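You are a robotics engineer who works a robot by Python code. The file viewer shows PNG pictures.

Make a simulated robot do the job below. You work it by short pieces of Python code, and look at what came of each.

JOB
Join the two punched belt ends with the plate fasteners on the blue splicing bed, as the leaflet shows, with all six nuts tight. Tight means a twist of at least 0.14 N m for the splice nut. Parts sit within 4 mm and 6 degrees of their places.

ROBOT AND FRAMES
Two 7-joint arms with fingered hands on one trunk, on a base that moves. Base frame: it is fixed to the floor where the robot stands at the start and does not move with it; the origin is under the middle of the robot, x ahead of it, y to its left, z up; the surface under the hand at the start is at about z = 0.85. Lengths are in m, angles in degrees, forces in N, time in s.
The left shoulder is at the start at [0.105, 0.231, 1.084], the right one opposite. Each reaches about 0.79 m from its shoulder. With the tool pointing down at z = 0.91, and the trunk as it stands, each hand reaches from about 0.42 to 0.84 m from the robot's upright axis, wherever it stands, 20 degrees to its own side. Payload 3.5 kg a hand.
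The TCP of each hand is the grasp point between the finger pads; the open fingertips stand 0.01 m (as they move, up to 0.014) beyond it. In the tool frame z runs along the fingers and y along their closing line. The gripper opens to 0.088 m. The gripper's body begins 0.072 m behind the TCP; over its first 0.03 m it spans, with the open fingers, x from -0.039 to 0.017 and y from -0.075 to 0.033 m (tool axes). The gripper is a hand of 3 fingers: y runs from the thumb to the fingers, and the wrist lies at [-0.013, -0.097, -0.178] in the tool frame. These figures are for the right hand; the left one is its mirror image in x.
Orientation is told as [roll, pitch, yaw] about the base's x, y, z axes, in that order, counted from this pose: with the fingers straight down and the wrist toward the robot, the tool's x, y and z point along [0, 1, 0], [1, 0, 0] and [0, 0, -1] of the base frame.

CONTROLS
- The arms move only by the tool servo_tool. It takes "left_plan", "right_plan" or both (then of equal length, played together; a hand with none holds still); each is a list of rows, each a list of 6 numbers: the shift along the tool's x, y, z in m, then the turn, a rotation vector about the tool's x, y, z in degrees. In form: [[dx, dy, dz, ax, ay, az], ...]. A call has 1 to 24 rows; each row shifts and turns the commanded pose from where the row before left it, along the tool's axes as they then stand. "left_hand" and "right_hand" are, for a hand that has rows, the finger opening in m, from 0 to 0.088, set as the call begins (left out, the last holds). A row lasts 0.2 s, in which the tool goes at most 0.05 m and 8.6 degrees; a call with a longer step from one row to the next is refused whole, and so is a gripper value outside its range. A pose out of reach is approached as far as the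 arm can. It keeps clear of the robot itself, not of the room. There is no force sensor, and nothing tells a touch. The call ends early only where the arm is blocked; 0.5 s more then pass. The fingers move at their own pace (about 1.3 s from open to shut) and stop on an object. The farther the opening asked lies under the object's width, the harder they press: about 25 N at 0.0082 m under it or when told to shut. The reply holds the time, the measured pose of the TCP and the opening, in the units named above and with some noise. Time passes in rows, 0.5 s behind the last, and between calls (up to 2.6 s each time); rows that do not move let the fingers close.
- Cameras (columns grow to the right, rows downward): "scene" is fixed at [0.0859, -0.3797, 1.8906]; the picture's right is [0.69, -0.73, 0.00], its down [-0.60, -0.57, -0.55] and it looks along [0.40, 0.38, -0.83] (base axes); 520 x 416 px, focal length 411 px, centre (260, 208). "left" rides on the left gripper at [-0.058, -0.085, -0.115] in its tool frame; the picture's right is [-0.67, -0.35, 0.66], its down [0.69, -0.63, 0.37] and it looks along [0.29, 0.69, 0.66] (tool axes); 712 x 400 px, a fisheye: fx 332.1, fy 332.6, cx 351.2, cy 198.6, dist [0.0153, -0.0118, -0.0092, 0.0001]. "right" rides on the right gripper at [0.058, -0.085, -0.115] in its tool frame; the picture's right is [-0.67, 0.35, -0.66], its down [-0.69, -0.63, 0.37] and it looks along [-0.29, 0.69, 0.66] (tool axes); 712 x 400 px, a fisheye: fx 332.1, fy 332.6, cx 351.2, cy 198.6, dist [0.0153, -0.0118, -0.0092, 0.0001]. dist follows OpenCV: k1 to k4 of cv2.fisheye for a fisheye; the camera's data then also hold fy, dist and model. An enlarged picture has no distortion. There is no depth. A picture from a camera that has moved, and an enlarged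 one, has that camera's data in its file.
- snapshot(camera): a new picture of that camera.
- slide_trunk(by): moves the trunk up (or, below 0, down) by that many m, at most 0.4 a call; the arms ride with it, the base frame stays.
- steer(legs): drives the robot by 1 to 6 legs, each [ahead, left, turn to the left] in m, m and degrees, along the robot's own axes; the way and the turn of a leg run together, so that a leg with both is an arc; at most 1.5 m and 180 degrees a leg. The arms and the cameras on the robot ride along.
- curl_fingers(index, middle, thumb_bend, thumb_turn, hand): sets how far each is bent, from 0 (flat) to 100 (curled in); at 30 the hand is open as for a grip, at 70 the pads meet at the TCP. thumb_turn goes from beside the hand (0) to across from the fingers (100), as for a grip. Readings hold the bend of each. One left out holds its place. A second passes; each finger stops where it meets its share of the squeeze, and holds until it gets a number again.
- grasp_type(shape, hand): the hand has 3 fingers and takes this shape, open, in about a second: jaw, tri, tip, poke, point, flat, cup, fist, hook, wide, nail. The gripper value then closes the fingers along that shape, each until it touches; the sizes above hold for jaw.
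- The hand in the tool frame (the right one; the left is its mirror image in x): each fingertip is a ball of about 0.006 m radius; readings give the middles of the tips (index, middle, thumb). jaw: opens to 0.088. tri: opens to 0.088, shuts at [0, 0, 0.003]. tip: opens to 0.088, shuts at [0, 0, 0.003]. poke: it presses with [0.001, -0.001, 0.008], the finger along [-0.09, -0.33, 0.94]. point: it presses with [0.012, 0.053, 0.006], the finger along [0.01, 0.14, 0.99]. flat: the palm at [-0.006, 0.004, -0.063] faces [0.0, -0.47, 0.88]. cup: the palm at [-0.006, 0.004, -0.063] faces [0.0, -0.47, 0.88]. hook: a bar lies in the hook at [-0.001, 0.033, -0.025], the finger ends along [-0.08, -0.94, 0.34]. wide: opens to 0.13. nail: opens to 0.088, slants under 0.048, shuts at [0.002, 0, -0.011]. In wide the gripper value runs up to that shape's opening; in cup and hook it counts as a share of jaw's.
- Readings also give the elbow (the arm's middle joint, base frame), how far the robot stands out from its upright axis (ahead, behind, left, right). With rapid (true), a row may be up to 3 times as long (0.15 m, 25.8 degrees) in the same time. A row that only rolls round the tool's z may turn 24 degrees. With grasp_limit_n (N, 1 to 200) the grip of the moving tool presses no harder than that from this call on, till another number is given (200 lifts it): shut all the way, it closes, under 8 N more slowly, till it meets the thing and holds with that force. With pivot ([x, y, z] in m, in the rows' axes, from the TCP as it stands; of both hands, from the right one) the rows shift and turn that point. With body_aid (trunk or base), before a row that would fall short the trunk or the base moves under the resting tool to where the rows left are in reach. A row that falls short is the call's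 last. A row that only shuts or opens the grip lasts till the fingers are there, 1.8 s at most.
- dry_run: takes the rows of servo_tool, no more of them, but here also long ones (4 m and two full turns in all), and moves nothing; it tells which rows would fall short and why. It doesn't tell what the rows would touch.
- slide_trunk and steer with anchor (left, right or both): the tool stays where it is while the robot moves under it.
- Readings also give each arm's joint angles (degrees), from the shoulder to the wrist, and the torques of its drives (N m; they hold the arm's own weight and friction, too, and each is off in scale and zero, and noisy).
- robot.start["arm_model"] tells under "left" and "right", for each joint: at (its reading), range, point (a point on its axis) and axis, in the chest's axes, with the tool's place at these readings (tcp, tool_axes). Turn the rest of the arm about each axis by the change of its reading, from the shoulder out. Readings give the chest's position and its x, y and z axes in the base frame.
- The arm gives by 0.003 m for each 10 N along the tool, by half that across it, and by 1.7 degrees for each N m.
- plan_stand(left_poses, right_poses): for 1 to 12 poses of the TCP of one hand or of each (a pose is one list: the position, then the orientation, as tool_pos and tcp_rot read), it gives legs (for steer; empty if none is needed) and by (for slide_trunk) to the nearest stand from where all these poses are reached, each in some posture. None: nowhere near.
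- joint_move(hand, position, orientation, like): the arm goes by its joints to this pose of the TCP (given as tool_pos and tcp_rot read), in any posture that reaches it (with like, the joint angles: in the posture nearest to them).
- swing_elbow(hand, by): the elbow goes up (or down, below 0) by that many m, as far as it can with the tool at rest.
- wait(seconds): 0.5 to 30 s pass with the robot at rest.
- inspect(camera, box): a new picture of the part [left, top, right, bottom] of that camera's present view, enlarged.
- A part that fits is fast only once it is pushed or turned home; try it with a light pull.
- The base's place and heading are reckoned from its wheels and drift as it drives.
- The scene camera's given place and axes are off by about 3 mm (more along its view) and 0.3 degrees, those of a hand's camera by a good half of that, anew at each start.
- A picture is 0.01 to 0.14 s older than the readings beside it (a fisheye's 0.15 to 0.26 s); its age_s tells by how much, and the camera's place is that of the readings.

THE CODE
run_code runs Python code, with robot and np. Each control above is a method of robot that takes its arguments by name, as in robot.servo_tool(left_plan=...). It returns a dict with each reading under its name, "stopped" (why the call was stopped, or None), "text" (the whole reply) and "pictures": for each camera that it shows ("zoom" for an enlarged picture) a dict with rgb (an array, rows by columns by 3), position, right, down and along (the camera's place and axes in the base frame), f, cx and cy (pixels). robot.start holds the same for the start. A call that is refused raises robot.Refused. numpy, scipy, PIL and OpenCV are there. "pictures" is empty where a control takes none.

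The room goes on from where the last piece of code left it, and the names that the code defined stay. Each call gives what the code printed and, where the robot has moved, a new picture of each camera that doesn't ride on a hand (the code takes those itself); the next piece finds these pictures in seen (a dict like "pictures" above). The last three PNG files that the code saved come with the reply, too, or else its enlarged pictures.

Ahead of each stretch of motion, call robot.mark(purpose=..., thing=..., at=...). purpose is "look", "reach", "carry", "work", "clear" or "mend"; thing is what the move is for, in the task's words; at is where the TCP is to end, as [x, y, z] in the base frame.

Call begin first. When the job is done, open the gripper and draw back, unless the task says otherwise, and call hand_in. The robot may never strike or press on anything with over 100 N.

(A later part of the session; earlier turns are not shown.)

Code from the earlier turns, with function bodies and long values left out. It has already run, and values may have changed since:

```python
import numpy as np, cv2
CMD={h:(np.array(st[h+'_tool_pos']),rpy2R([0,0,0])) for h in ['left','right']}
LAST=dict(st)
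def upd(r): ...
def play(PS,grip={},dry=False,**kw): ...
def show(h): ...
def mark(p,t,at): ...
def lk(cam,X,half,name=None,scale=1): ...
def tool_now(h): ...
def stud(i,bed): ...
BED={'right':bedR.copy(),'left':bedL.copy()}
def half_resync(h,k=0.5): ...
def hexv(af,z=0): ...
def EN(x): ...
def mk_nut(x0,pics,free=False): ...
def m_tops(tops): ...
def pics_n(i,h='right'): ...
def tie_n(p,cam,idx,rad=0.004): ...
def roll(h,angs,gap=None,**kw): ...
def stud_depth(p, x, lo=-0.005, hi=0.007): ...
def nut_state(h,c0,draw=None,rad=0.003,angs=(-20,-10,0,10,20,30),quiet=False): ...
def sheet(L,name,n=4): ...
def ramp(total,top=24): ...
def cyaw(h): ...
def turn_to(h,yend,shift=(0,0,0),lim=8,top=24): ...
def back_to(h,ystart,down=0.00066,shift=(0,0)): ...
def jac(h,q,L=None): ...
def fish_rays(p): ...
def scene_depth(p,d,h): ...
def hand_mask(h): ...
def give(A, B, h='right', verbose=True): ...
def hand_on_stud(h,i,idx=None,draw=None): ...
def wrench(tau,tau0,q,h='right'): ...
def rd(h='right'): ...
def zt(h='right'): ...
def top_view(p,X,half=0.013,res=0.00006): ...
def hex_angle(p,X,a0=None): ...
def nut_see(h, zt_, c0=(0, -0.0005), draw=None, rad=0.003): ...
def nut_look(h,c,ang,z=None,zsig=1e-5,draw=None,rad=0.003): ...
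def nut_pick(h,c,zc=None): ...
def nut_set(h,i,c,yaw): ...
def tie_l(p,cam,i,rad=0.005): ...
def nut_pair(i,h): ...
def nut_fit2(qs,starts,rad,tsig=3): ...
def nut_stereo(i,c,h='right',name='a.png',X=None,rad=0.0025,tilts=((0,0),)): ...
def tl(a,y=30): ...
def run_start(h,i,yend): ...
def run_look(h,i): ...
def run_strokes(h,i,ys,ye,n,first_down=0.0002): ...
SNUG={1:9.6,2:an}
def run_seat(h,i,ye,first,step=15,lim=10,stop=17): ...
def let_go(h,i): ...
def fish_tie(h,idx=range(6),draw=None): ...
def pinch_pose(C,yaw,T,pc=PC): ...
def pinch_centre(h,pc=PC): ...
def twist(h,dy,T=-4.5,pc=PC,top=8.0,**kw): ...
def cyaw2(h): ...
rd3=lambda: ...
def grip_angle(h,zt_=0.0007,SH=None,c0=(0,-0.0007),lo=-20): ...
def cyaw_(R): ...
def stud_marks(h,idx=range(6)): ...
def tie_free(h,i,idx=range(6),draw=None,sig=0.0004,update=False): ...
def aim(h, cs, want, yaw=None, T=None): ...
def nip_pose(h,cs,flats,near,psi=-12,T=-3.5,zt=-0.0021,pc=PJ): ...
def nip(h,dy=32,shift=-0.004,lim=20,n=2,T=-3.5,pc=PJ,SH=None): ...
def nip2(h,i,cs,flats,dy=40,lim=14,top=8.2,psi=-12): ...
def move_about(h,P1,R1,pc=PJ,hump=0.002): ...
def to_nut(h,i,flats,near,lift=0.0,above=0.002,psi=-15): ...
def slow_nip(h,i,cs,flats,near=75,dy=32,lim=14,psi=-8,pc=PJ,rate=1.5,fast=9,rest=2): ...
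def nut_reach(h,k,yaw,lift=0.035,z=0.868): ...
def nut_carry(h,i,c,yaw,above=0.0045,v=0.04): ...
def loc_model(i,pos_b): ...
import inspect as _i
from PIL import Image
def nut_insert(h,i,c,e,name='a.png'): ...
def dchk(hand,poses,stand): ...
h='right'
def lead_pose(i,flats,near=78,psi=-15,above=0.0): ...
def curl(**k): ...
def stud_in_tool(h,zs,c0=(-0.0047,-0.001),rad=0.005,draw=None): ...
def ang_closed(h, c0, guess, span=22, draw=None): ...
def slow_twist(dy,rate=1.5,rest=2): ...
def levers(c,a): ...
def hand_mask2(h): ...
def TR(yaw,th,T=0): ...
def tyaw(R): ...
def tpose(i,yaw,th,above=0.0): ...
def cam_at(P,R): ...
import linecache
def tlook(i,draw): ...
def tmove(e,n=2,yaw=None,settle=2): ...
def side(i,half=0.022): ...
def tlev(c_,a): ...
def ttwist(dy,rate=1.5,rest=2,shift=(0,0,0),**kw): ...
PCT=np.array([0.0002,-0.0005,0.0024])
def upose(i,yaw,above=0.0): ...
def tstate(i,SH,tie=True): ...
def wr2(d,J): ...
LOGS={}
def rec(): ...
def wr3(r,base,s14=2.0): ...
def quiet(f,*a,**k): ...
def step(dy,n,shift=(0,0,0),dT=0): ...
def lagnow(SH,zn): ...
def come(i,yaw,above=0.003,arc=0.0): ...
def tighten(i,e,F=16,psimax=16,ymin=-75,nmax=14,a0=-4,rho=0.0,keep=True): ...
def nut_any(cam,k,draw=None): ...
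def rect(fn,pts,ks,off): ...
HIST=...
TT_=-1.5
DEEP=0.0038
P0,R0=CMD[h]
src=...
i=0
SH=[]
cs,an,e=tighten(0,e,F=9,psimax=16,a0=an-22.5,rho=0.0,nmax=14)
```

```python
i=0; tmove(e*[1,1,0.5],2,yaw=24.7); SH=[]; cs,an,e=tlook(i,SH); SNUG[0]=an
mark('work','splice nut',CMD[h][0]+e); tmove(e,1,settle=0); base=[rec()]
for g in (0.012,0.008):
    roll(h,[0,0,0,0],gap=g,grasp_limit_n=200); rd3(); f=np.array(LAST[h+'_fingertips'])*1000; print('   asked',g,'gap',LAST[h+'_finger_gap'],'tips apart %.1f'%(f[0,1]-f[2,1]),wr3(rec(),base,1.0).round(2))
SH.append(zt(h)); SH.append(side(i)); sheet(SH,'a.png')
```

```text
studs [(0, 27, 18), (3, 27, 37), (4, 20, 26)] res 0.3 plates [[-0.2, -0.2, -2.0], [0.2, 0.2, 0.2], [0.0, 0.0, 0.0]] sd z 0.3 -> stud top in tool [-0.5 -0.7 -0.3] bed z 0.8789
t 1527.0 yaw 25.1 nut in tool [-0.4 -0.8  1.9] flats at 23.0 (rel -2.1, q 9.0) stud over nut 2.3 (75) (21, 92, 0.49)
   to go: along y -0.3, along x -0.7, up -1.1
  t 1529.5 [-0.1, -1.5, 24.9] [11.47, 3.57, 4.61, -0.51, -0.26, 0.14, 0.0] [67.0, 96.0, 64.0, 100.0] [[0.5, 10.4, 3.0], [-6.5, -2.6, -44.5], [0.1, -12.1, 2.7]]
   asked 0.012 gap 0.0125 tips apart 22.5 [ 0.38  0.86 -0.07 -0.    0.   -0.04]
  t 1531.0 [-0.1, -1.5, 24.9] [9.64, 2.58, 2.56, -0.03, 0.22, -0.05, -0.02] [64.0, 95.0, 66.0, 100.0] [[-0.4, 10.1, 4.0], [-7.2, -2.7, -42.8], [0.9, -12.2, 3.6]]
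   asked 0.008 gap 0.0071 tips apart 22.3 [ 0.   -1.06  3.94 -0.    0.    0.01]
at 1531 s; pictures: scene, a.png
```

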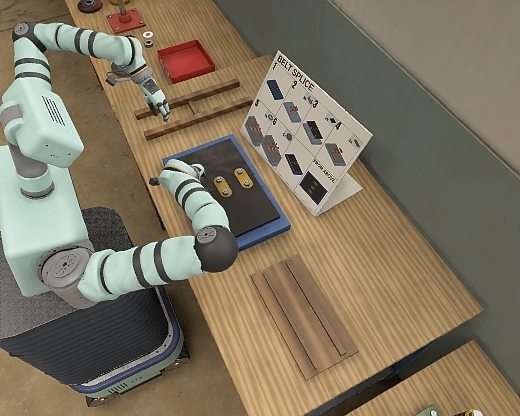

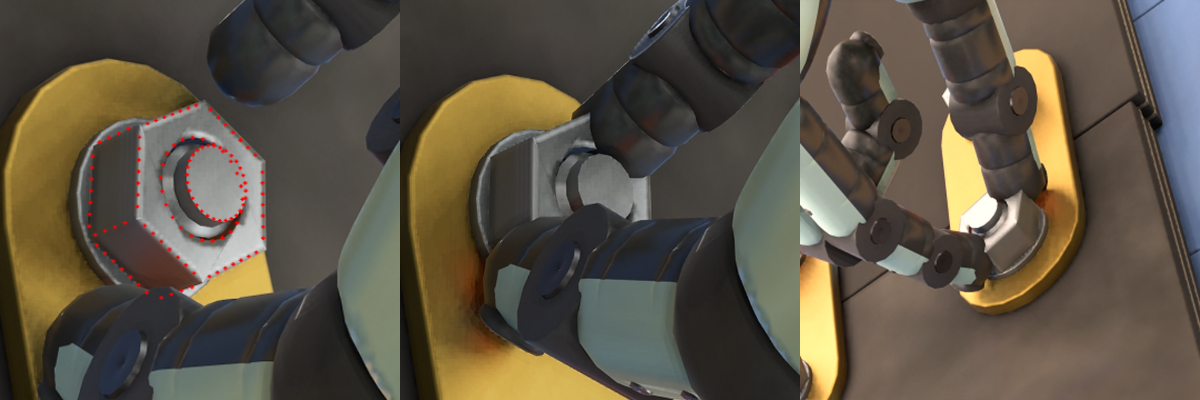

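```python
def wind(i,base,a,sh=(0,0,0),psimax=16,ymin=-75,nmax=14,rho=0.0,first=None,dmin=18.0,maxstill=4):
    L=[]; SH=[]; why='steps'; an0=SNUG[i]; still=0; tot=0
    for k in range(nmax):
        m=psimax-a; dy=float(np.clip(m/(1-0.6*rho),0,13)); dy=0 if dy<1.2 else dy
        if k==0 and first: dy=first
        n=max(3,int(np.ceil(dy/(1.5 if k==0 else 1.1))))
        if dy>0 or np.linalg.norm(sh)>0.0006: step(dy,n,sh)
        else: upd(robot.wait(seconds=1.0))
        r=rec(); r['z']=LAST[h+'_tool_pos'][2]; w=wr3(r,base,1.0); c_,a,an=lagnow(SH,0.0012); r.update(w=w,a=a,an=an,c=c_*1000); L.append(r); f=r['f']; c=r['c']
        adv=(an0-an+15)%60-15; an0=an; tot+=adv; rho=float(np.clip(adv/dy,0,1)) if dy>2.5 else 0.5*rho
        s,co=np.sin(np.radians(a)),np.cos(np.radians(a)); Rb=(f[0,1]-f[2,1])/2; si=-(f[0,0]-c[0])*co+Rb*s; st_=(f[2,0]-c[0])*co+Rb*s
        print('t %.1f turn %.1f lag %.1f flats %.1f adv %.1f  M %.2f (j7 %.2f) F'%(r['t'],dy,a,an,adv,w[5],r['tau'][6]),w[:3].round(1),'nut',c[:2].round(1),'index',f[0].round(1),'thumb',f[2].round(1),'levers %.1f %.1f'%(si,st_),r['z'])
        sh=[-0.0002*np.clip(w[1],-3,3),np.clip(0.3*(si-st_)*0.001,-0.0005,0.0005)-0.0001*np.clip(w[0],-3,3),0.0002*np.clip(w[2]-1.5,0,3)]
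        still=still+1 if adv<1.5 and a>psimax-3 else 0
        if 2*Rb<dmin: why='tips closing in'; break
        if max(si,st_)>=4.8 or a>psimax+4: why='corner near'; break
        if still>=maxstill: why='nut stands'; break
        if tyaw(CMD[h][1])<ymin: why='range'; break
    SNUG[i]=an; print('stopped by',why,'advance %.1f'%tot); sheet(SH[-8:],'a.png'); return L,a
L,a=wind(0,base,-2,sh=(0,0,0.0012),first=15,nmax=7)
```

```text
t 1533.5 turn 15.0 lag 12.9 flats 22.8 adv 0.2  M 0.06 (j7 0.09) F [0.4 1.8 0.5] nut [ 0.2 -2.5] index [2.2 9.4 3.3] thumb [  0.9 -12.2   3.6] levers 0.4 3.1 0.9074
t 1534.4 turn 3.2 lag 13.1 flats 19.8 adv 3.0  M 0.01 (j7 -0.05) F [-1.7 -0.8  1.6] nut [ 0.9 -2.5] index [0.1 8.8 3.9] thumb [  0.9 -12.2   3.6] levers 3.1 2.4 0.906
t 1536.3 turn 6.8 lag 14.8 flats 14.9 adv 4.9  M 0.05 (j7 -0.04) F [-2.  -1.1  2.4] nut [-0.2 -1.8] index [0.1 8.8 3.9] thumb [ -1.  -11.7   2.6] levers 2.4 1.8 0.9069
t 1537.3 turn 2.2 lag 15.9 flats 13.8 adv 1.1  M 0.08 (j7 0.09) F [0.3 1.4 0.9] nut [-0.6 -2.3] index [0.1 8.8 3.9] thumb [ -1.  -11.7   2.6] levers 2.2 2.4 0.9068
t 1538.3 turn 0.0 lag 14.7 flats 12.7 adv 1.1  M 0.08 (j7 0.09) F [0.2 1.4 0.5] nut [-0.3 -2.1] index [0.8 9.  4. ] thumb [ -1.  -11.7   2.6] levers 1.6 1.9 0.9068
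t 1539.2 turn 1.4 lag 15.2 flats 11.3 adv 1.4  M 0.07 (j7 0.06) F [-0.6  1.  -0.4] nut [-0.2 -2.1] index [0.8 9.  4. ] thumb [  0.2 -11.9   3.2] levers 1.7 3.1 0.9072
t 1540.2 turn 0.0 lag 15.7 flats 11.9 adv -0.5  M 0.03 (j7 0.05) F [-0.   1.  -0.6] nut [ 0.3 -2.8] index [0.8 9.  4. ] thumb [  0.2 -11.9   3.2] levers 2.4 2.7 0.9066
stopped by nut stands advance 11.1
at 1540 s; pictures: scene, a.png
```

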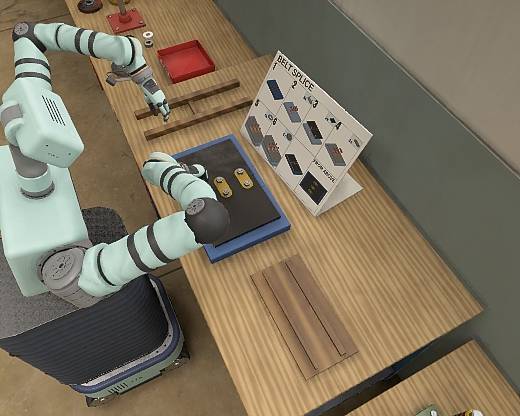

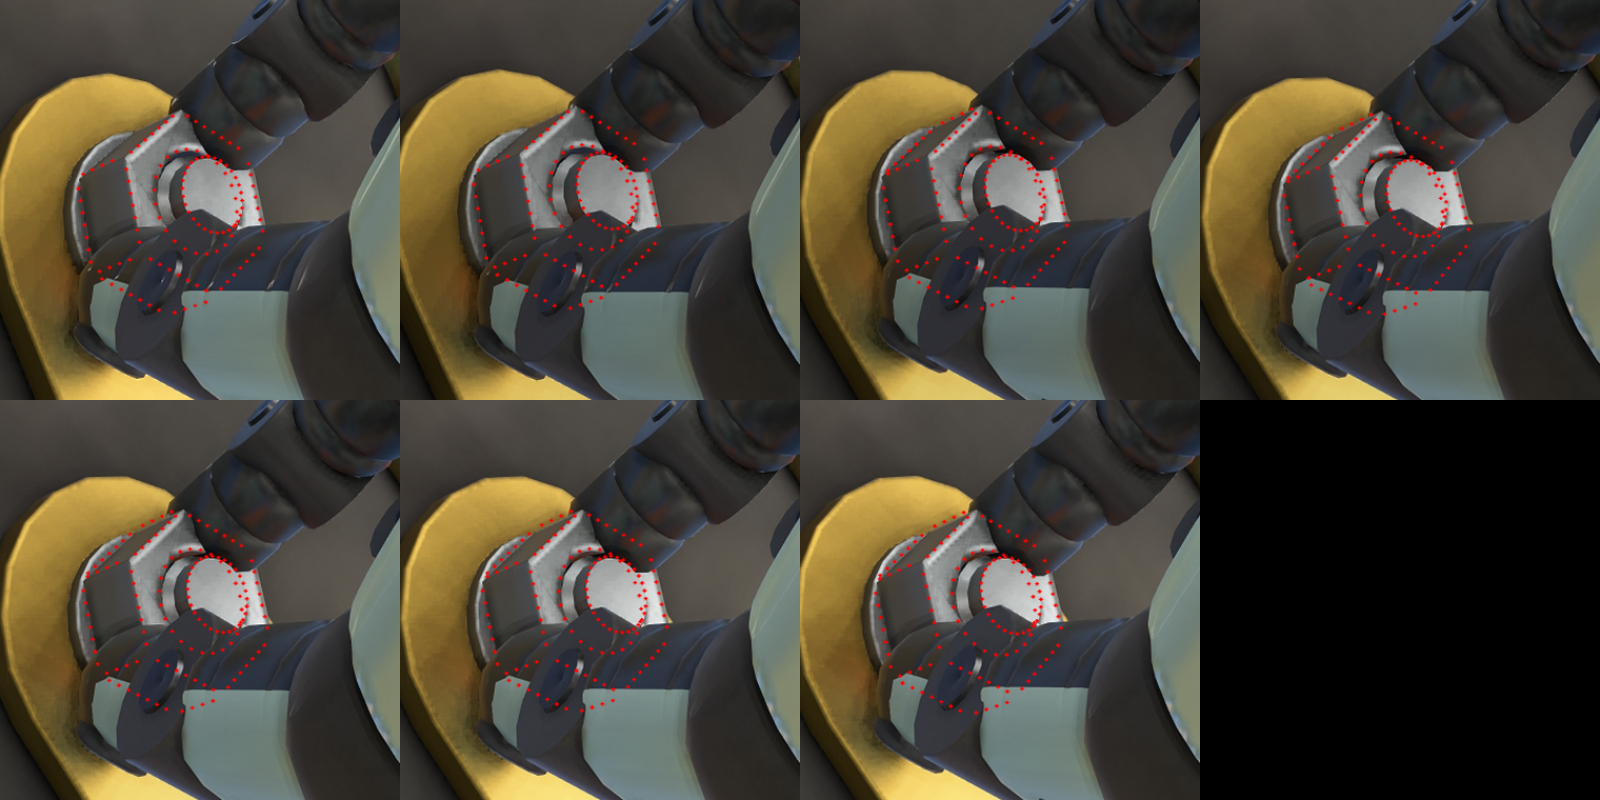

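```python
L,a=wind(0,base,a,sh=(-0.0003,0,0),psimax=22,nmax=8,rho=0.5,maxstill=3)
SH=[]; nut_any('left',3,SH); nut_any('left',1,SH); nut_any('left',4,SH); SH.append(side(0)); sheet(SH,'b.png')
```

```text
t 1541.8 turn 9.0 lag 23.1 flats 10.5 adv 1.4  M 0.10 (j7 -0.15) F [-6.7 -3.6  0.5] nut [ 0.1 -2.2] index [ 0.8 10.6  4.1] thumb [ -0.2 -12.2   3.3] levers 3.8 4.2 0.9062
t 1542.6 turn 0.0 lag 22.7 flats 10.1 adv 0.4  M 0.03 (j7 0.05) F [0.2 1.6 1.1] nut [-0.1 -1.6] index [0.  8.3 3.9] thumb [ -0.2 -12.2   3.3] levers 3.9 3.9 0.9061
t 1543.6 turn 0.0 lag 19.8 flats 7.1 adv 2.9  M 0.03 (j7 0.04) F [0.1 1.5 1.8] nut [-0.5 -2.2] index [1.3 9.2 4.4] thumb [ -2.2 -11.8   3.3] levers 1.8 2.0 0.9063
t 1544.7 turn 2.2 lag 19.5 flats 4.5 adv 2.7  M 0.10 (j7 0.05) F [-0.8 -0.3  1.5] nut [-0.5 -1.2] index [ 0.1 10.3  2.9] thumb [ -1.  -11.5   2.7] levers 3.0 3.2 0.9081
t 1546.1 turn 2.6 lag 21.2 flats 3.7 adv 0.8  M 0.05 (j7 0.02) F [-0.8 -0.1  0.9] nut [ 0.2 -1.4] index [ 0.1 10.3  2.9] thumb [ -0.5 -10.2   3.3] levers 3.8 3.0 0.9071
t 1547.1 turn 0.0 lag 21.3 flats 3.8 adv -0.1  M 0.04 (j7 0.01) F [-0.7 -0.3  0.6] nut [-0.1 -1.1] index [ 0.1 10.3  2.9] thumb [ -0.5 -10.2   3.3] levers 3.6 3.3 0.907
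t 1548.1 turn 0.0 lag 21.3 flats 3.8 adv -0.0  M 0.03 (j7 0.00) F [-0.8 -0.3  0.6] nut [-0.  -1.3] index [ 0.1 10.3  2.9] thumb [ -0.5 -10.2   3.3] levers 3.6 3.3 0.907
stopped by nut stands advance 8.1
left 3 fit 59.5 (17, 92, 0.23) hex 56.6 (7.8) noted 50.1
left 1 fit 54.6 (40, 103, 0.18) hex 53.3 (7.7) noted 52.6
left 4 fit 57.4 (35, 92, 0.42) hex 56.7 (7.9) noted 56.0
at 1548 s; pictures: scene, a.png, b.png
```

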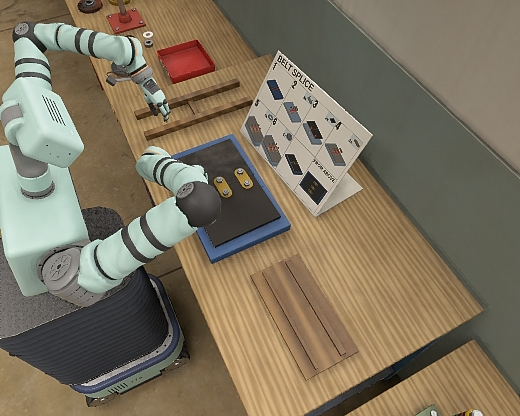

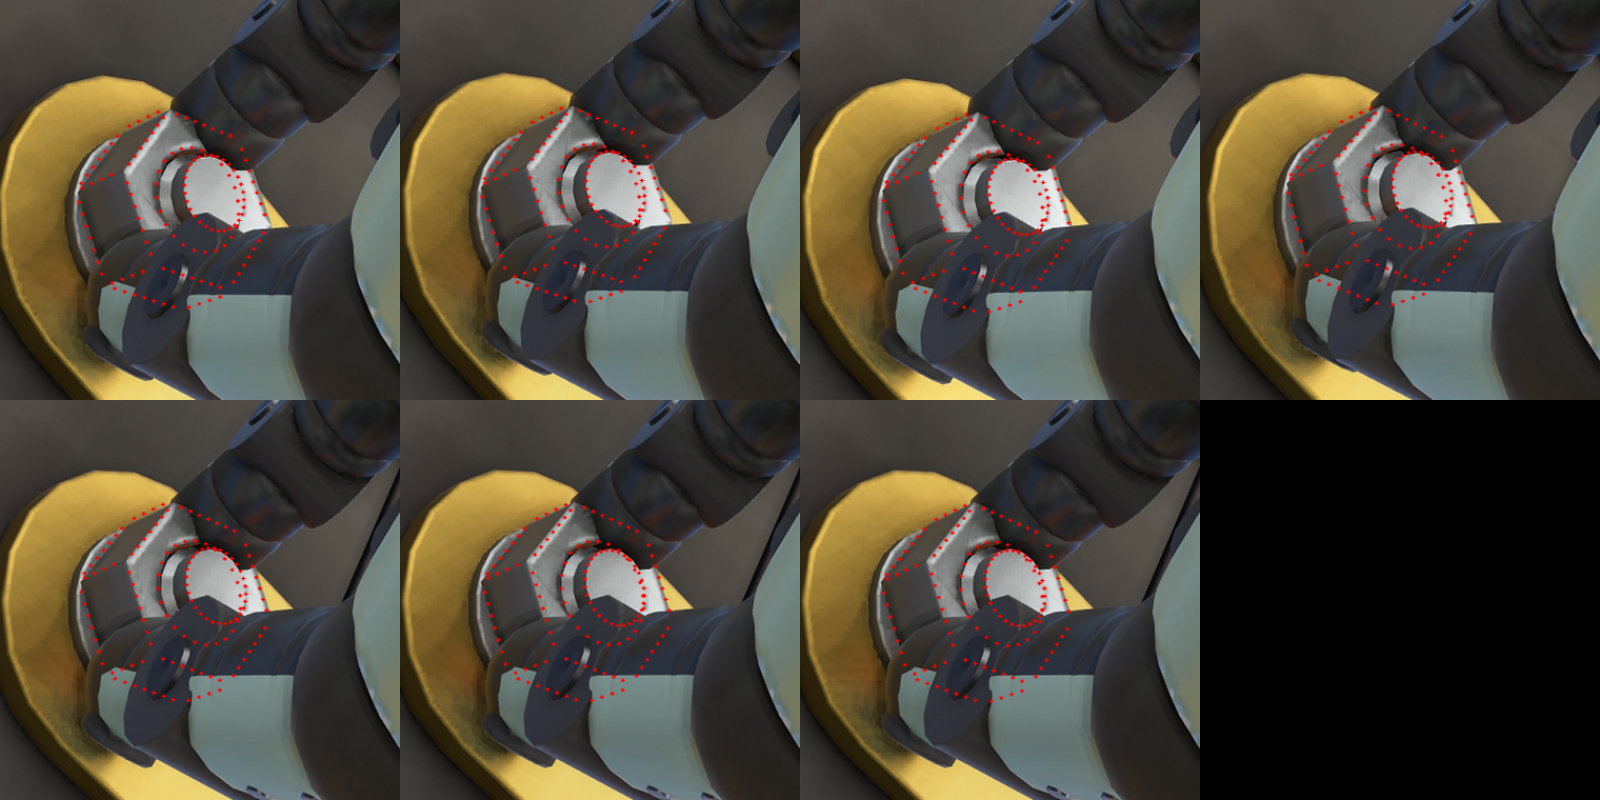

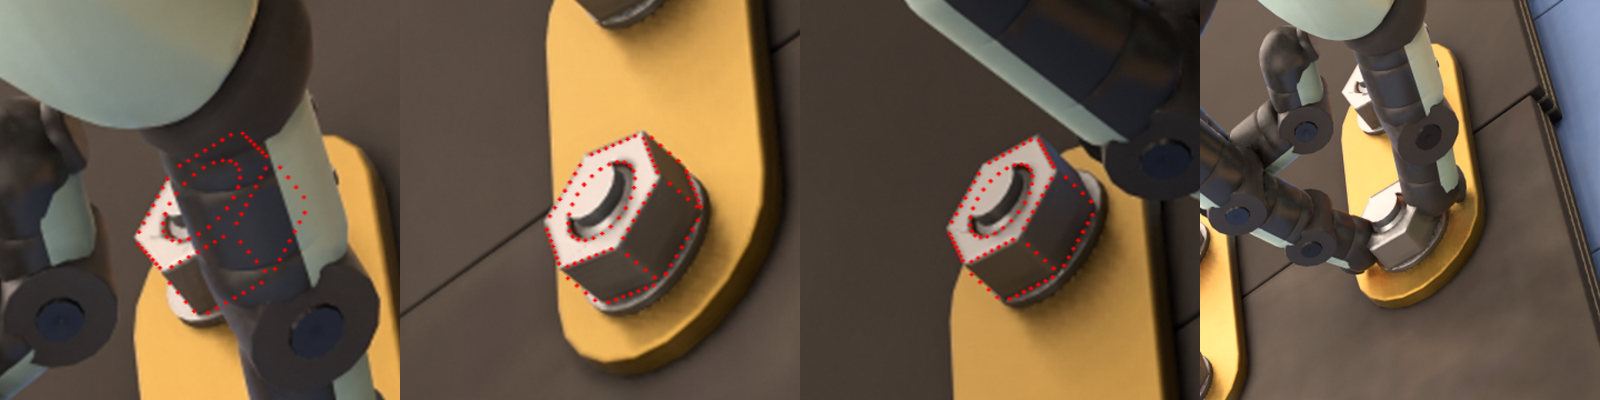

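```python
roll(h,[0,0,0,0],gap=0.0,grasp_limit_n=12); rd3(); SH=[]; c_,a,an=lagnow(SH,0.0012); print(a,an,c_*1000,wr3(rec(),base,1.0).round(2))
upd(robot.wait(seconds=1.0)); rd3(); c_,a,an=lagnow(SH,0.0012); print(a,an,c_*1000,wr3(rec(),base,1.0).round(2)); SH.append(side(0)); sheet(SH,'b.png')
```

```text
t 1549.4 [-0.2, -1.4, -17.4] [11.33, 4.51, 4.72, -0.67, -0.21, -0.09, 0.06] [67.0, 100.0, 67.0, 100.0] [[1.5, 8.6, 4.0], [-7.0, -2.7, -48.2], [-0.8, -9.0, 2.7]]
21.40674016836143 3.8869419883012823 [ 0.0302 -1.4577  1.1758] [ 0.67 -0.15  0.25  0.    0.    0.04]
  t 1550.4 [-0.2, -1.4, -17.7] [11.84, 3.87, 5.52, -1.5, -0.53, 0.0, 0.05] [68.0, 100.0, 67.0, 100.0] [[6.1, 7.3, 4.0], [-6.8, -2.5, -48.8], [-0.8, -9.0, 2.7]]
22.066106454655333 4.460443571558492 [ 1.4301 -3.4886  1.1236] [ 2.46  0.58 -0.13  0.    0.   -0.05]
at 1550 s; pictures: scene, b.png
```

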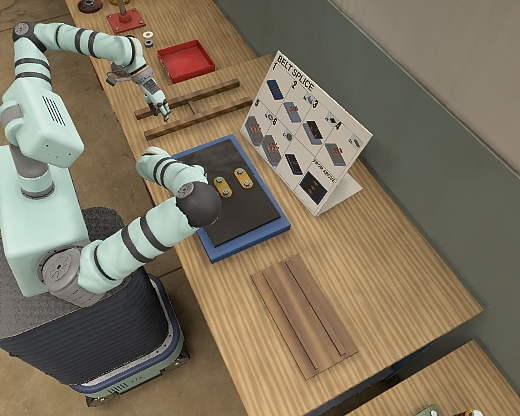

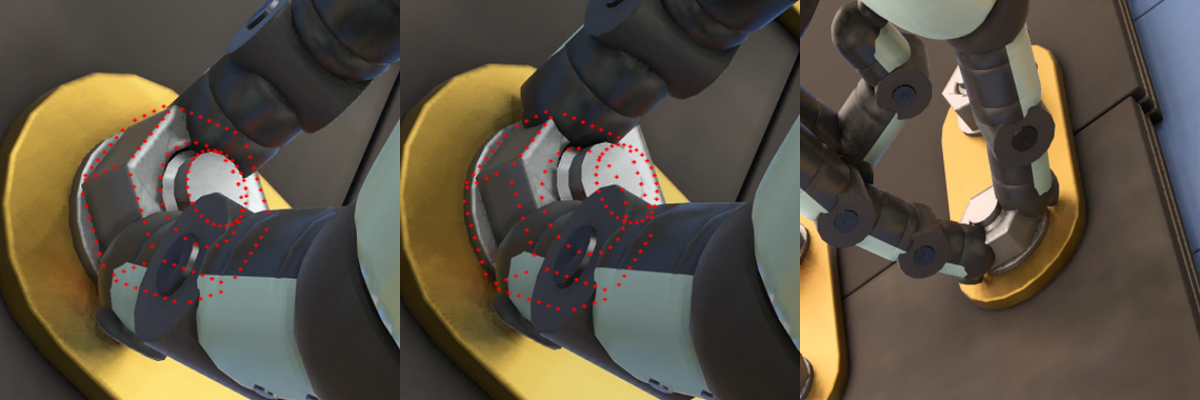

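```python
mark('clear','splice nut',CMD[h][0]+[0,0,0.016])
roll(h,[0,0],gap=0.028); step(0,2,(0,0,0.002)); rd3()
SH=[]; cs,an,e=tlook(0,SH); SNUG[0]=an; HIST[0].append((LAST['clock'],an))
P,R=tool_now(h); X=P+R@cs
for nm,cam in (('b.png','right'),('c.png','left')):
    p=lk(cam,(X if cam=='right' else stud(0,BED['left']))-[0,0,0.006],0.018); Image.fromarray(p['rgb']).save(nm)
```

```text
t 1552.8 [-0.2, -1.4, -17.6] [11.53, 3.82, 4.51, -1.28, -0.27, -0.28, 0.05] [56.0, 93.0, 58.0, 100.0] [[0.2, 19.7, 3.5], [-7.1, -2.9, -40.0], [-1.0, -20.9, 3.0]]
studs [(0, 21, 16), (2, 18, 26)] res 0.2 plates [[0.0, -0.4, -0.0], [-0.0, 0.0, -0.0], [-0.0, 0.4, 0.0]] sd z 0.7 -> stud top in tool [-0.2 -0.7  0.8] bed z 0.8803
t 1552.8 yaw -17.5 nut in tool [-0.1 -0.8  3. ] flats at 5.1 (rel 22.6, q 9.0) stud over nut 2.3 (87) (31, 103, 0.22)
   to go: along y -0.3, along x -0.4, up -2.2
at 1553 s; pictures: scene, b.png, c.png
```

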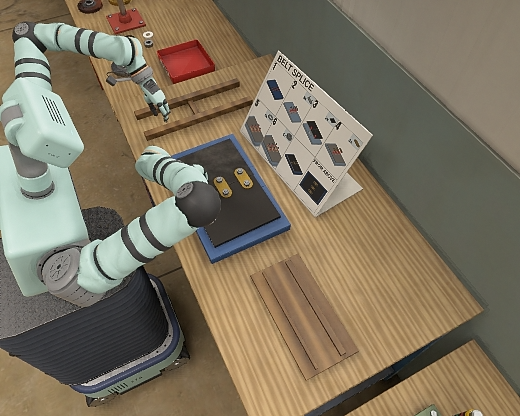

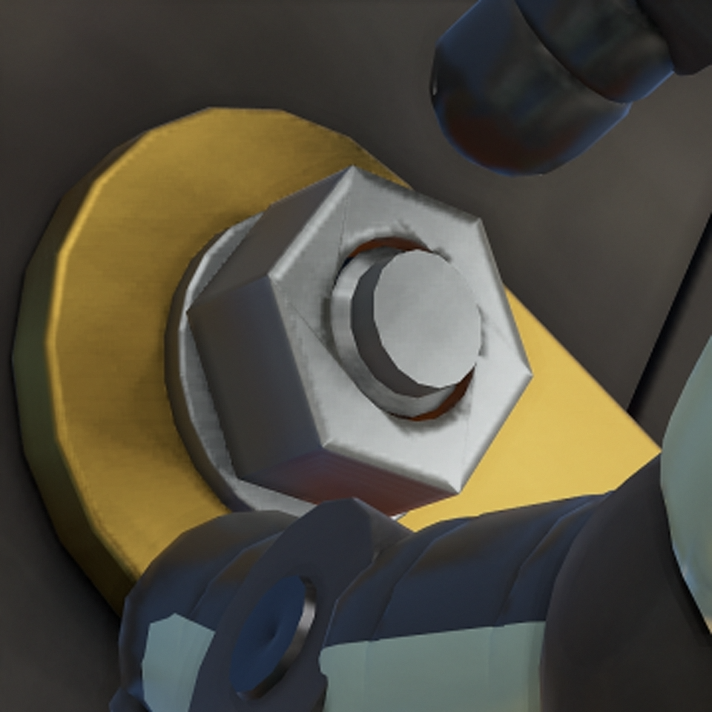

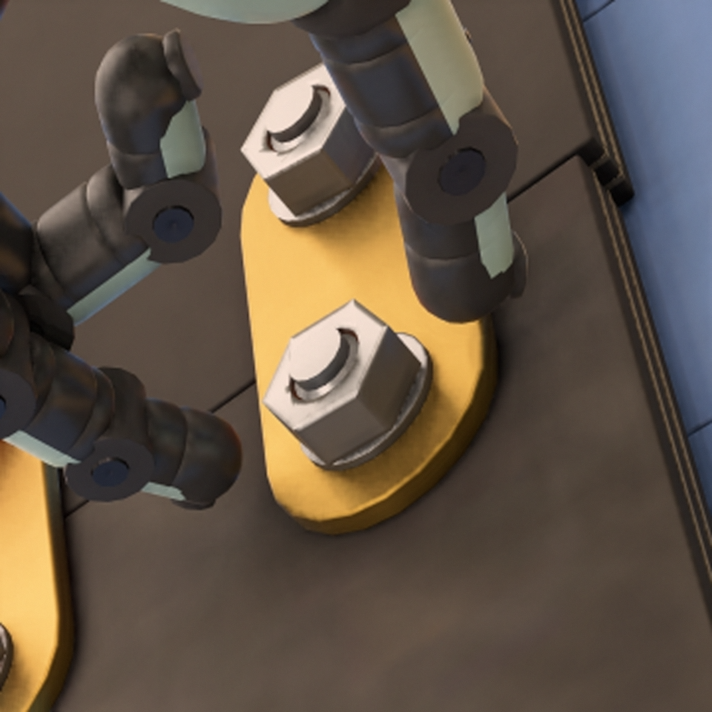

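```python
import inspect as _insp
names=[k for k,v in globals().items() if callable(v) and getattr(v,'__module__',None) in (None,'__main__','builtins') or (callable(v) and hasattr(v,'__code__') and v.__code__.co_filename.startswith('<'))]
import os,glob
print(os.getcwd()); print([(f,int(os.path.getmtime(f))%100000) for f in sorted(glob.glob('*.png'),key=os.path.getmtime)][-20:])
print(PCT,DEEP,TT_,SNUG); print({k:v for k,v in LAST.items() if k not in('pictures','text')})
```

```text
/workdir/runs/start0
[('scene_now.png', 58978), ('left_now.png', 58979), ('right_now.png', 58980), ('right_t.png', 60882), ('left_t.png', 60887), ('a.png', 65630), ('b.png', 65839), ('c.png', 65845)]
[ 0.0002 -0.0005  0.0024] 0.0038 -1.5 {1: 52.6, 2: 51.8, 5: 54.0, 4: 56.0, 0: np.float64(5.0502943042460275), 3: np.float64(50.14339926538499)}
{'stopped': None, 'clock': 1552.8, 'left_tool_pos': [0.5533, 0.4741, 0.9982], 'left_tcp_rot': [-0.1, -0.4, -84.9], 'left_finger_gap': 0.0308, 'left_shape': 'tip', 'left_bend': [56.0, 93.0, 56.0, 100.0], 'left_fingertips': [[-0.0003, 0.0211, 0.0027], [0.0075, -0.0027, -0.0398], [0.0002, -0.0211, 0.0026]], 'left_joint angles': [118.3, 105.3, -93.5, 125.4, 142.7, -62.8, -10.6], 'left_joint torques': [8.05, 0.48, 8.22, -2.8, 0.02, 0.35, 0.03], 'left_elbow': [0.3971, 0.8144, 1.1783], 'right_tool_pos': [0.4872, 0.2509, 0.9083], 'right_tcp_rot': [-0.2, -1.4, -17.6], 'right_finger_gap': 0.0278, 'right_shape': 'tip', 'right_bend': [56.0, 93.0, 58.0, 100.0], 'right_fingertips': [[0.0002, 0.0197, 0.0035], [-0.0071, -0.0029, -0.04], [-0.001, -0.0209, 0.003]], 'right_joint angles': [127.7, 38.0, -99.4, 123.5, 91.8, -88.7, 142.8], 'right_joint torques': [11.53, 3.82, 4.51, -1.28, -0.27, -0.28, 0.05], 'right_elbow': [0.329, 0.0189, 1.2181], 'trunk travel left (down, up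)': [-0.15, 0.305], 'robot x, y, heading': [0.0674, 0.3848, -20.3], 'stands out': [0.484, 0.258, 0.59, 0.327], 'chest position': [0.109, 0.3753, 1.0695], 'chest axes': [[0.9095, -0.3389, -0.2406], [0.3488, 0.9372, -0.0013], [0.2259, -0.0827, 0.9706]], 'arm_model': {'left': {'at': [124.64, 62.25, -63.09, 98.09, 127.38, -120.26, 104.64], 'range': [[-66.0, 170.0], [-23.0, 147.0], [-147.0, 147.0], [2.0, 144.0], [-164.0, 164.0], [-164.0, 164.0], [-172.0, 172.0]], 'point': [[0.0356, 0.1734, 0.0004], [0.0519, 0.2316, 0.0303], [0.1042, 0.282, 0.084], [0.2337, 0.3759, 0.2242], [0.2674, 0.3073, 0.2822], [0.3016, 0.1347, 0.3648], [0.3446, 0.1347, 0.3305]], 'axis': [[0.0011, -0.9555, -0.2952], [-0.5715, -0.2428, 0.7838], [-0.5789, -0.5577, -0.5948], [0.7729, -0.1428, -0.6183], [-0.1759, 0.888, -0.4249], [-0.9138, 0.2184, -0.3424], [-0.7812, 0.0001, 0.6242]], 'slides': [False, False, False, False, False, False, False], 'tcp': [0.4396, 0.122, 0.2166], 'tool_axes': [[-0.0002, 1.0, -0.0005], [0.9687, 0.0004, 0.2483], [0.2483, -0.0004, -0.9687]]}, 'right': {'at': [114.03, 80.54, -49.68, 113.6, 135.7, -125.06, 104.26], 'range': [[-66.0, 170.0], [-23.0, 147.0], [-147.0, 147.0], [2.0, 144.0], [-164.0, 164.0], [-164.0, 164.0], [-172.0, 172.0]], 'point': [[0.0356, -0.1726, 0.0005], [0.0537, -0.2317, 0.0274], [0.0905, -0.3039, 0.0672], [0.1868, -0.4557, 0.1811], [0.2166, -0.3919, 0.2462], [0.2483, -0.2257, 0.342], [0.2913, -0.2257, 0.3076]], 'axis': [[-0.0013, -0.9552, 0.2959], [0.4106, -0.2703, -0.8709], [0.4079, -0.7997, 0.4405], [-0.8407, -0.1408, 0.5228], [0.1631, 0.8549, 0.4924], [0.9149, 0.2129, 0.3431], [0.781, -0.0005, -0.6245]], 'slides': [False, False, False, False, False, False, False], 'tcp': [0.3863, -0.2131, 0.1937], 'tool_axes': [[0.0005, 1.0, -0.0002], [0.9688, -0.0004, 0.248],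 [0.2479, -0.0003, -0.9688]]}}, "left joints allow a turn about the tool's z of": [30.0, -140.0], "right joints allow a turn about the tool's z of": [60.0, -160.0], 'right hand out of reach, approached as far as the arm can': 'row 1 (row 1: joint 3, 5 at its end (1 is at the shoulder); short by 0.007 m and 0.0 degrees)'}
at 1553 s; pictures: none, as the robot has not moved
```

View /workdir/runs/start0/a.png

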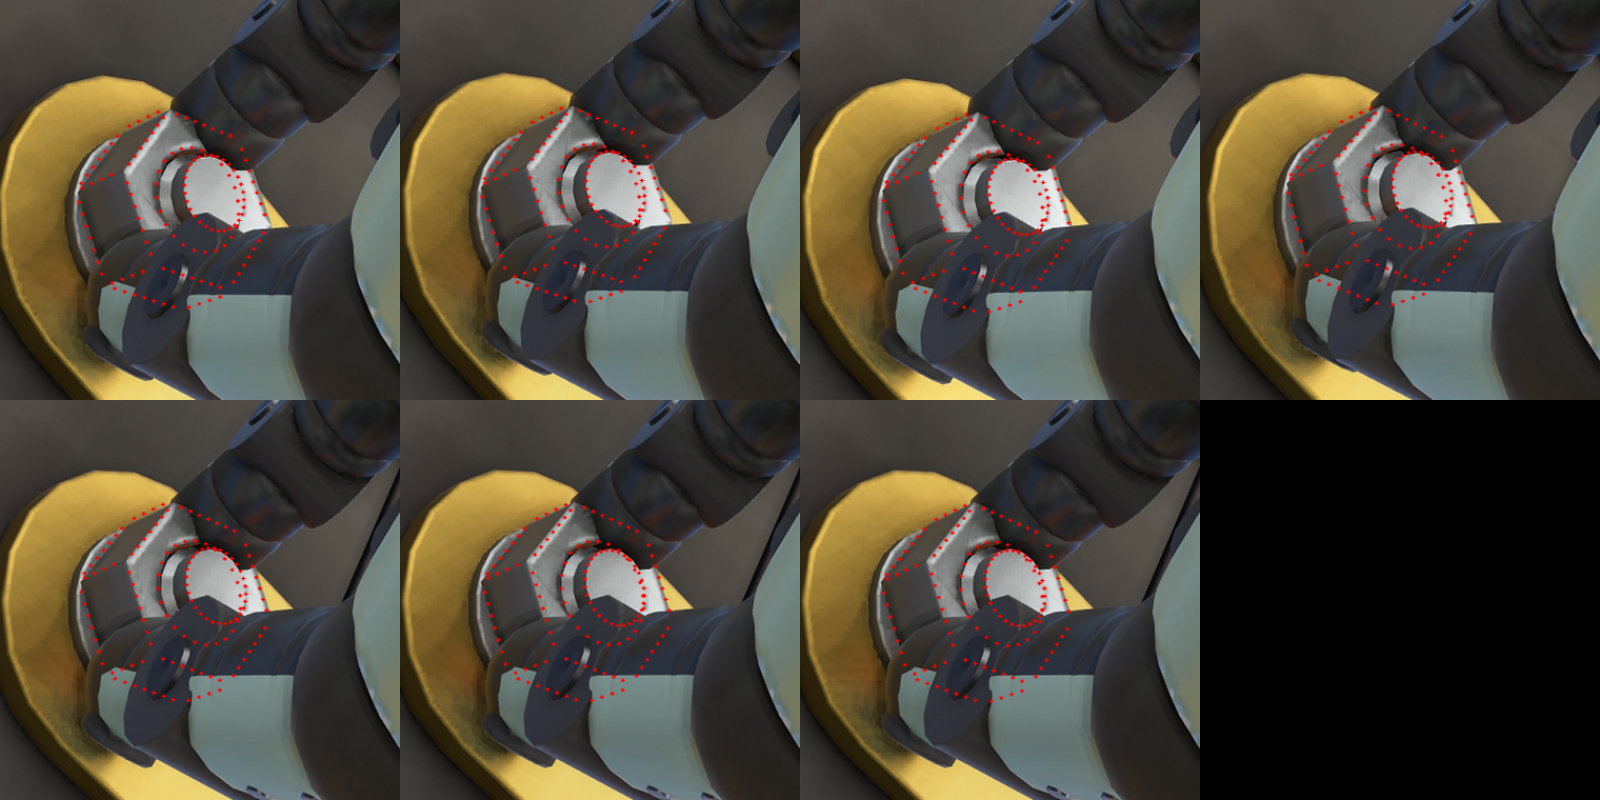

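View /workdir/runs/start0/b.png

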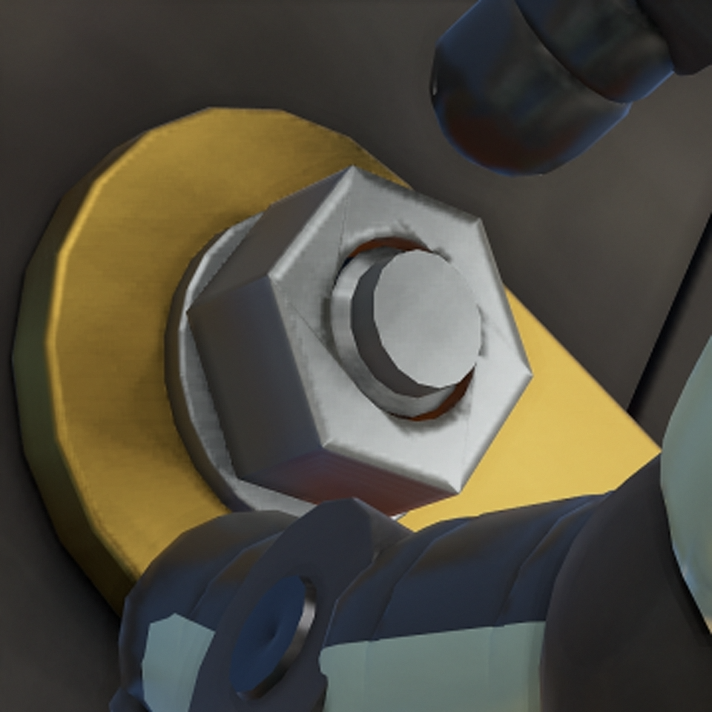

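View /workdir/runs/start0/c.png

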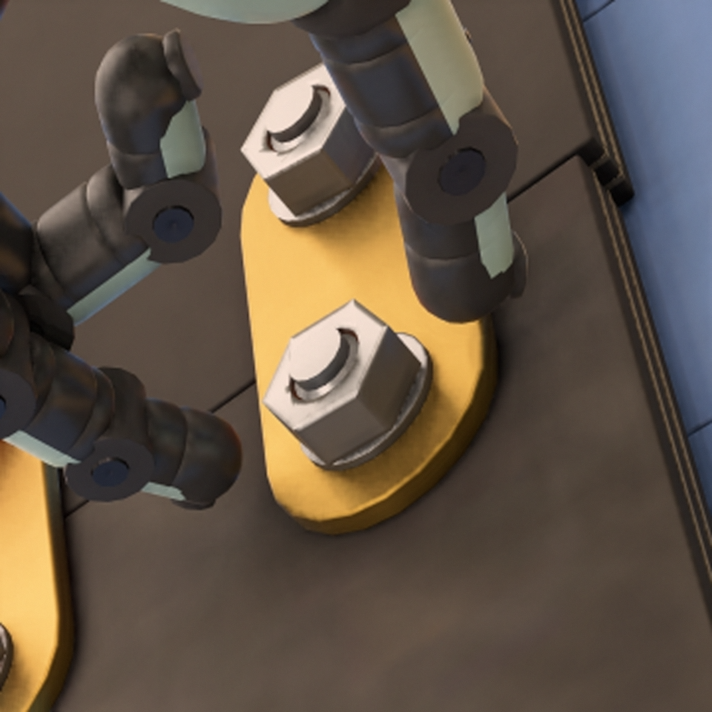

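```python
import sys
h='right'
cs,an,e=come(0,69,above=0.002)
SH=[side(0),zt()]; sheet(SH,'a.png')
```

```text
studs [(0, 23, 21), (1, 20, 27), (2, 21, 26), (3, 25, 42)] res 0.2 plates [[-0.0, -0.4, -2.7], [0.2, -0.3, -0.4], [-0.2, 0.9, 0.3]] sd z 0.3 -> stud top in tool [-1.6 -4.3  1.6] bed z 0.8796
t 1555.7 yaw 68.8 nut in tool [-1.6 -4.3  3.8] flats at 4.9 (rel -3.9, q 7.9) stud over nut 2.1 (87) (22, 92, 0.44)
   to go: along y -3.8, along x -1.8, up -3.1
at 1556 s; pictures: scene, a.png
```

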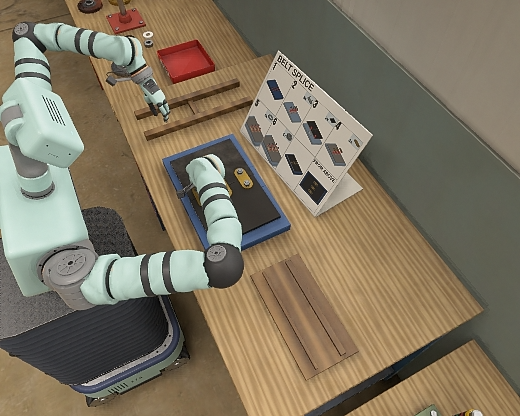

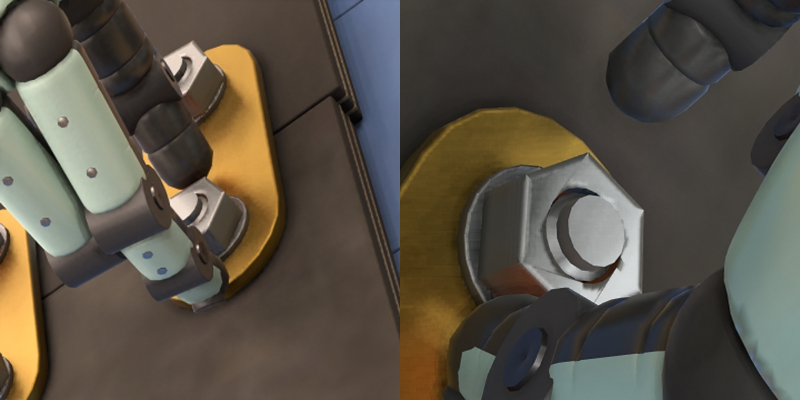

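```python
mark('work','splice nut',CMD[h][0]+e); tmove(e,3,settle=1); base=[rec()]
SH=[]; cs,an,e=tlook(0,SH); base.append(rec()); rd3()
for F in (3,6):
    roll(h,[0,0],gap=0.0,grasp_limit_n=F); print(F,LAST['right_finger_gap']); rd3()
SH+=[side(0),zt()]; sheet(SH,'a.png')
```

```text
studs [(0, 20, -3), (1, 23, 27), (2, 22, 26), (3, 27, 38)] res 0.2 plates [[-0.2, -0.2, -0.3], [0.5, -0.5, -0.7], [-0.3, 0.8, 0.4]] sd z 0.6 -> stud top in tool [ 3.1 -0.5 -1.8] bed z 0.8806
t 1556.7 yaw 68.7 nut in tool [ 1.  -0.7  0.4] flats at 5.5 (rel -3.3, q 8.1) stud over nut 2.1 (23) (32, 92, 0.27)
   to go: along y -0.1, along x 2.9, up 0.4
  t 1556.7 [-0.1, -1.3, 68.8] [12.53, 3.23, 5.13, -0.46, 0.16, 0.15, 0.04] [56.0, 93.0, 58.0, 100.0] [[0.2, 19.7, 3.5], [-7.1, -2.9, -40.0], [-1.0, -20.9, 3.0]]
3 0.0125
  t 1558.8 [-0.1, -1.4, 68.7] [11.49, 5.26, 4.8, -0.39, -0.05, -0.19, 0.0] [60.0, 95.0, 61.0, 100.0] [[2.7, 13.6, 5.1], [-7.1, -4.5, -43.4], [0.6, -15.9, 1.6]]
6 0.0099
  t 1559.7 [-0.1, -1.4, 68.7] [12.34, 4.39, 4.76, -0.41, -0.04, -0.23, 0.05] [68.0, 100.0, 64.0, 100.0] [[1.6, 8.0, 3.8], [-6.7, -2.9, -47.8], [0.1, -11.0, 1.4]]
at 1560 s; pictures: scene, a.png
```

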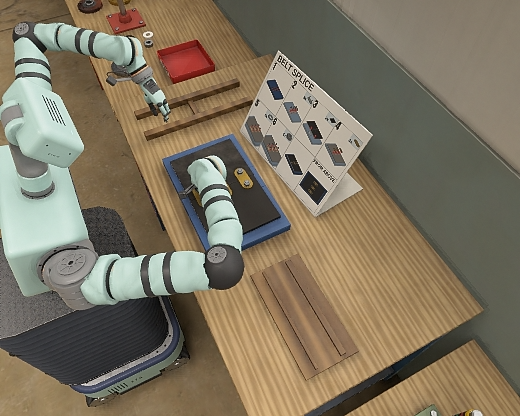

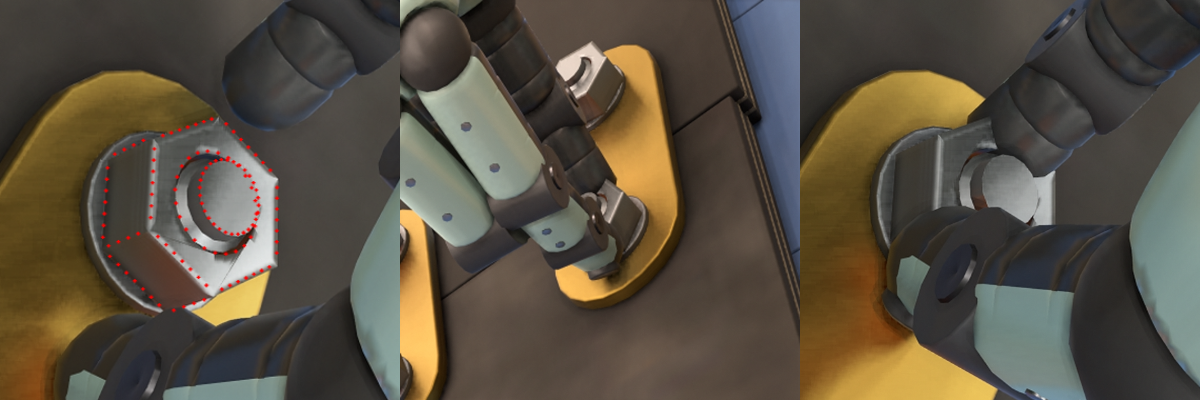

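```python
roll(h,[0],gap=0.009,grasp_limit_n=200); print(LAST['right_finger_gap']); rd3()
r0=rec(); print(wr3(r0,base,1.0).round(2))
mark('work','splice nut',CMD[h][0]); y0=tyaw(CMD[h][1])
roll(h,[24,24]); print('yaw',y0,'->',tyaw(CMD[h][1]),LAST['right_finger_gap']); rd3(); r1=rec(); print(wr3(r1,base,1.0).round(2))
SH=[]; c_,a,an=lagnow(SH,0.0003); print(c_,a,an); SH+=[side(0),zt()]; sheet(SH,'a.png')
```

```text
0.0086
  t 1560.4 [-0.1, -1.4, 68.7] [11.96, 3.39, 5.31, -0.37, 0.04, 0.25, 0.09] [65.0, 100.0, 65.0, 100.0] [[1.2, 10.3, 3.9], [-6.7, -2.9, -47.8], [0.7, -12.0, 2.1]]
[-0.89  0.85  0.72 -0.   -0.    0.09]
yaw 68.99999999999996 -> 20.99023536369941 0.0085
  t 1561.4 [0.8, -1.5, 20.9] [9.82, 1.95, 3.41, -0.12, 0.16, 0.41, -0.01] [64.0, 94.0, 66.0, 100.0] [[0.2, 11.1, 4.5], [-7.6, -2.6, -40.6], [0.3, -13.0, 2.7]]
[ 3.03  1.27  5.45  0.    0.   -0.14]
[-0.0023 -0.0024  0.0002] -17.717569595683074 3.2453595880396615
at 1561 s; pictures: scene, a.png
```

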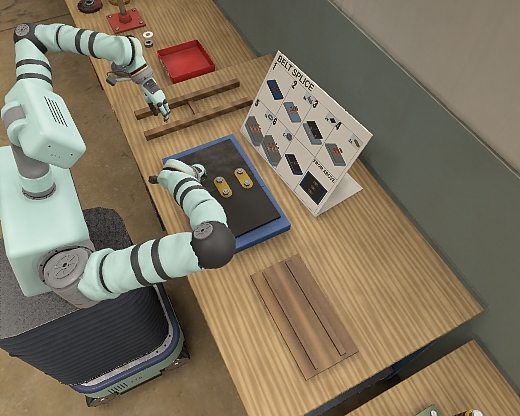

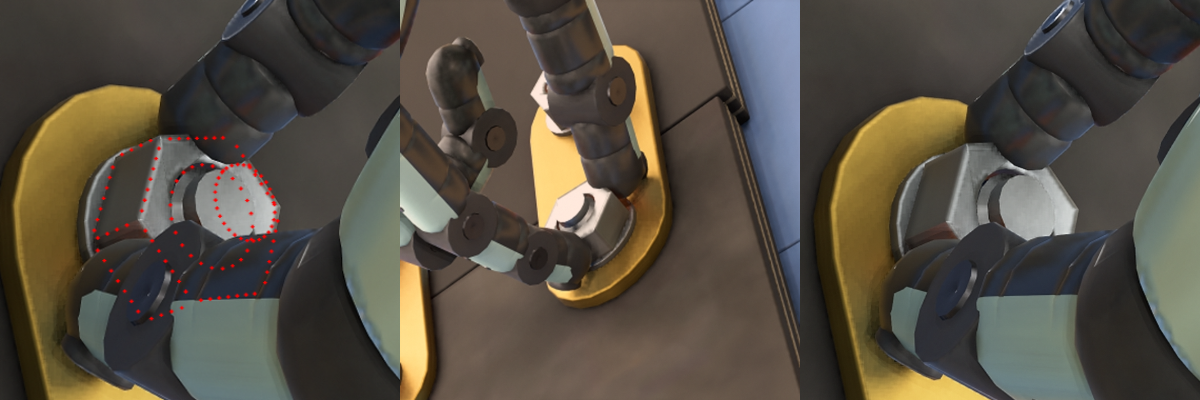

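```python
mark('clear','splice nut',CMD[h][0]); roll(h,[0,0],gap=0.028); rd3(); r2=rec(); print(wr3(r1,[r2],1.0).round(2))
SH=[]; cs,an,e=tlook(0,SH); SH+=[side(0),zt()]; sheet(SH,'a.png'); SNUG[0]=an; HIST[0].append((LAST['clock'],an))
D=[]
for k in range(6):
    try: nut_any('left',k,D)
    except Exception as ex: print(k,ex)
sheet(D,'b.png',3)
```

```text
t 1562.5 [0.9, -1.2, 20.9] [11.46, 3.22, 4.99, -1.21, -0.22, 0.04, 0.02] [57.0, 93.0, 57.0, 100.0] [[0.2, 20.2, 3.2], [-8.1, -2.4, -40.6], [-0.3, -20.2, 2.1]]
[ 2.09 -0.34  3.78 -0.    0.   -0.08]
studs [(0, 18, 17), (3, 24, 38), (4, 22, 26)] res 0.3 plates [[-0.2, -0.4, -2.4], [0.2, 0.4, 0.3], [0.0, 0.0, 0.0]] sd z 0.3 -> stud top in tool [ 0.8 -0.3 -0.7] bed z 0.8796
t 1562.5 yaw 21.0 nut in tool [ 0.8 -0.3  1.5] flats at 8.1 (rel -12.9, q 8.1) stud over nut 2.2 (64) (32, 92, 0.38)
   to go: along y 0.2, along x 0.5, up -0.6
left 0 fit 9.1 (34, 92, 0.37) hex 7.6 (7.8) noted 8.1
left 1 fit 54.7 (46, 103, 0.16) hex 53.8 (7.7) noted 52.6
left 2 fit 53.2 (43, 103, 0.36) hex 52.9 (7.9) noted 51.8
left 3 fit 1.5 (17, 92, 0.42) hex 59.2 (8.0) noted 50.1
left 4 fit 58.2 (22, 92, 0.31) hex 57.3 (6.0) noted 56.0
left 5 fit 56.2 (24, 103, 0.37) hex 55.3 (7.5) noted 54.0
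at 1563 s; pictures: scene, a.png, b.png
```

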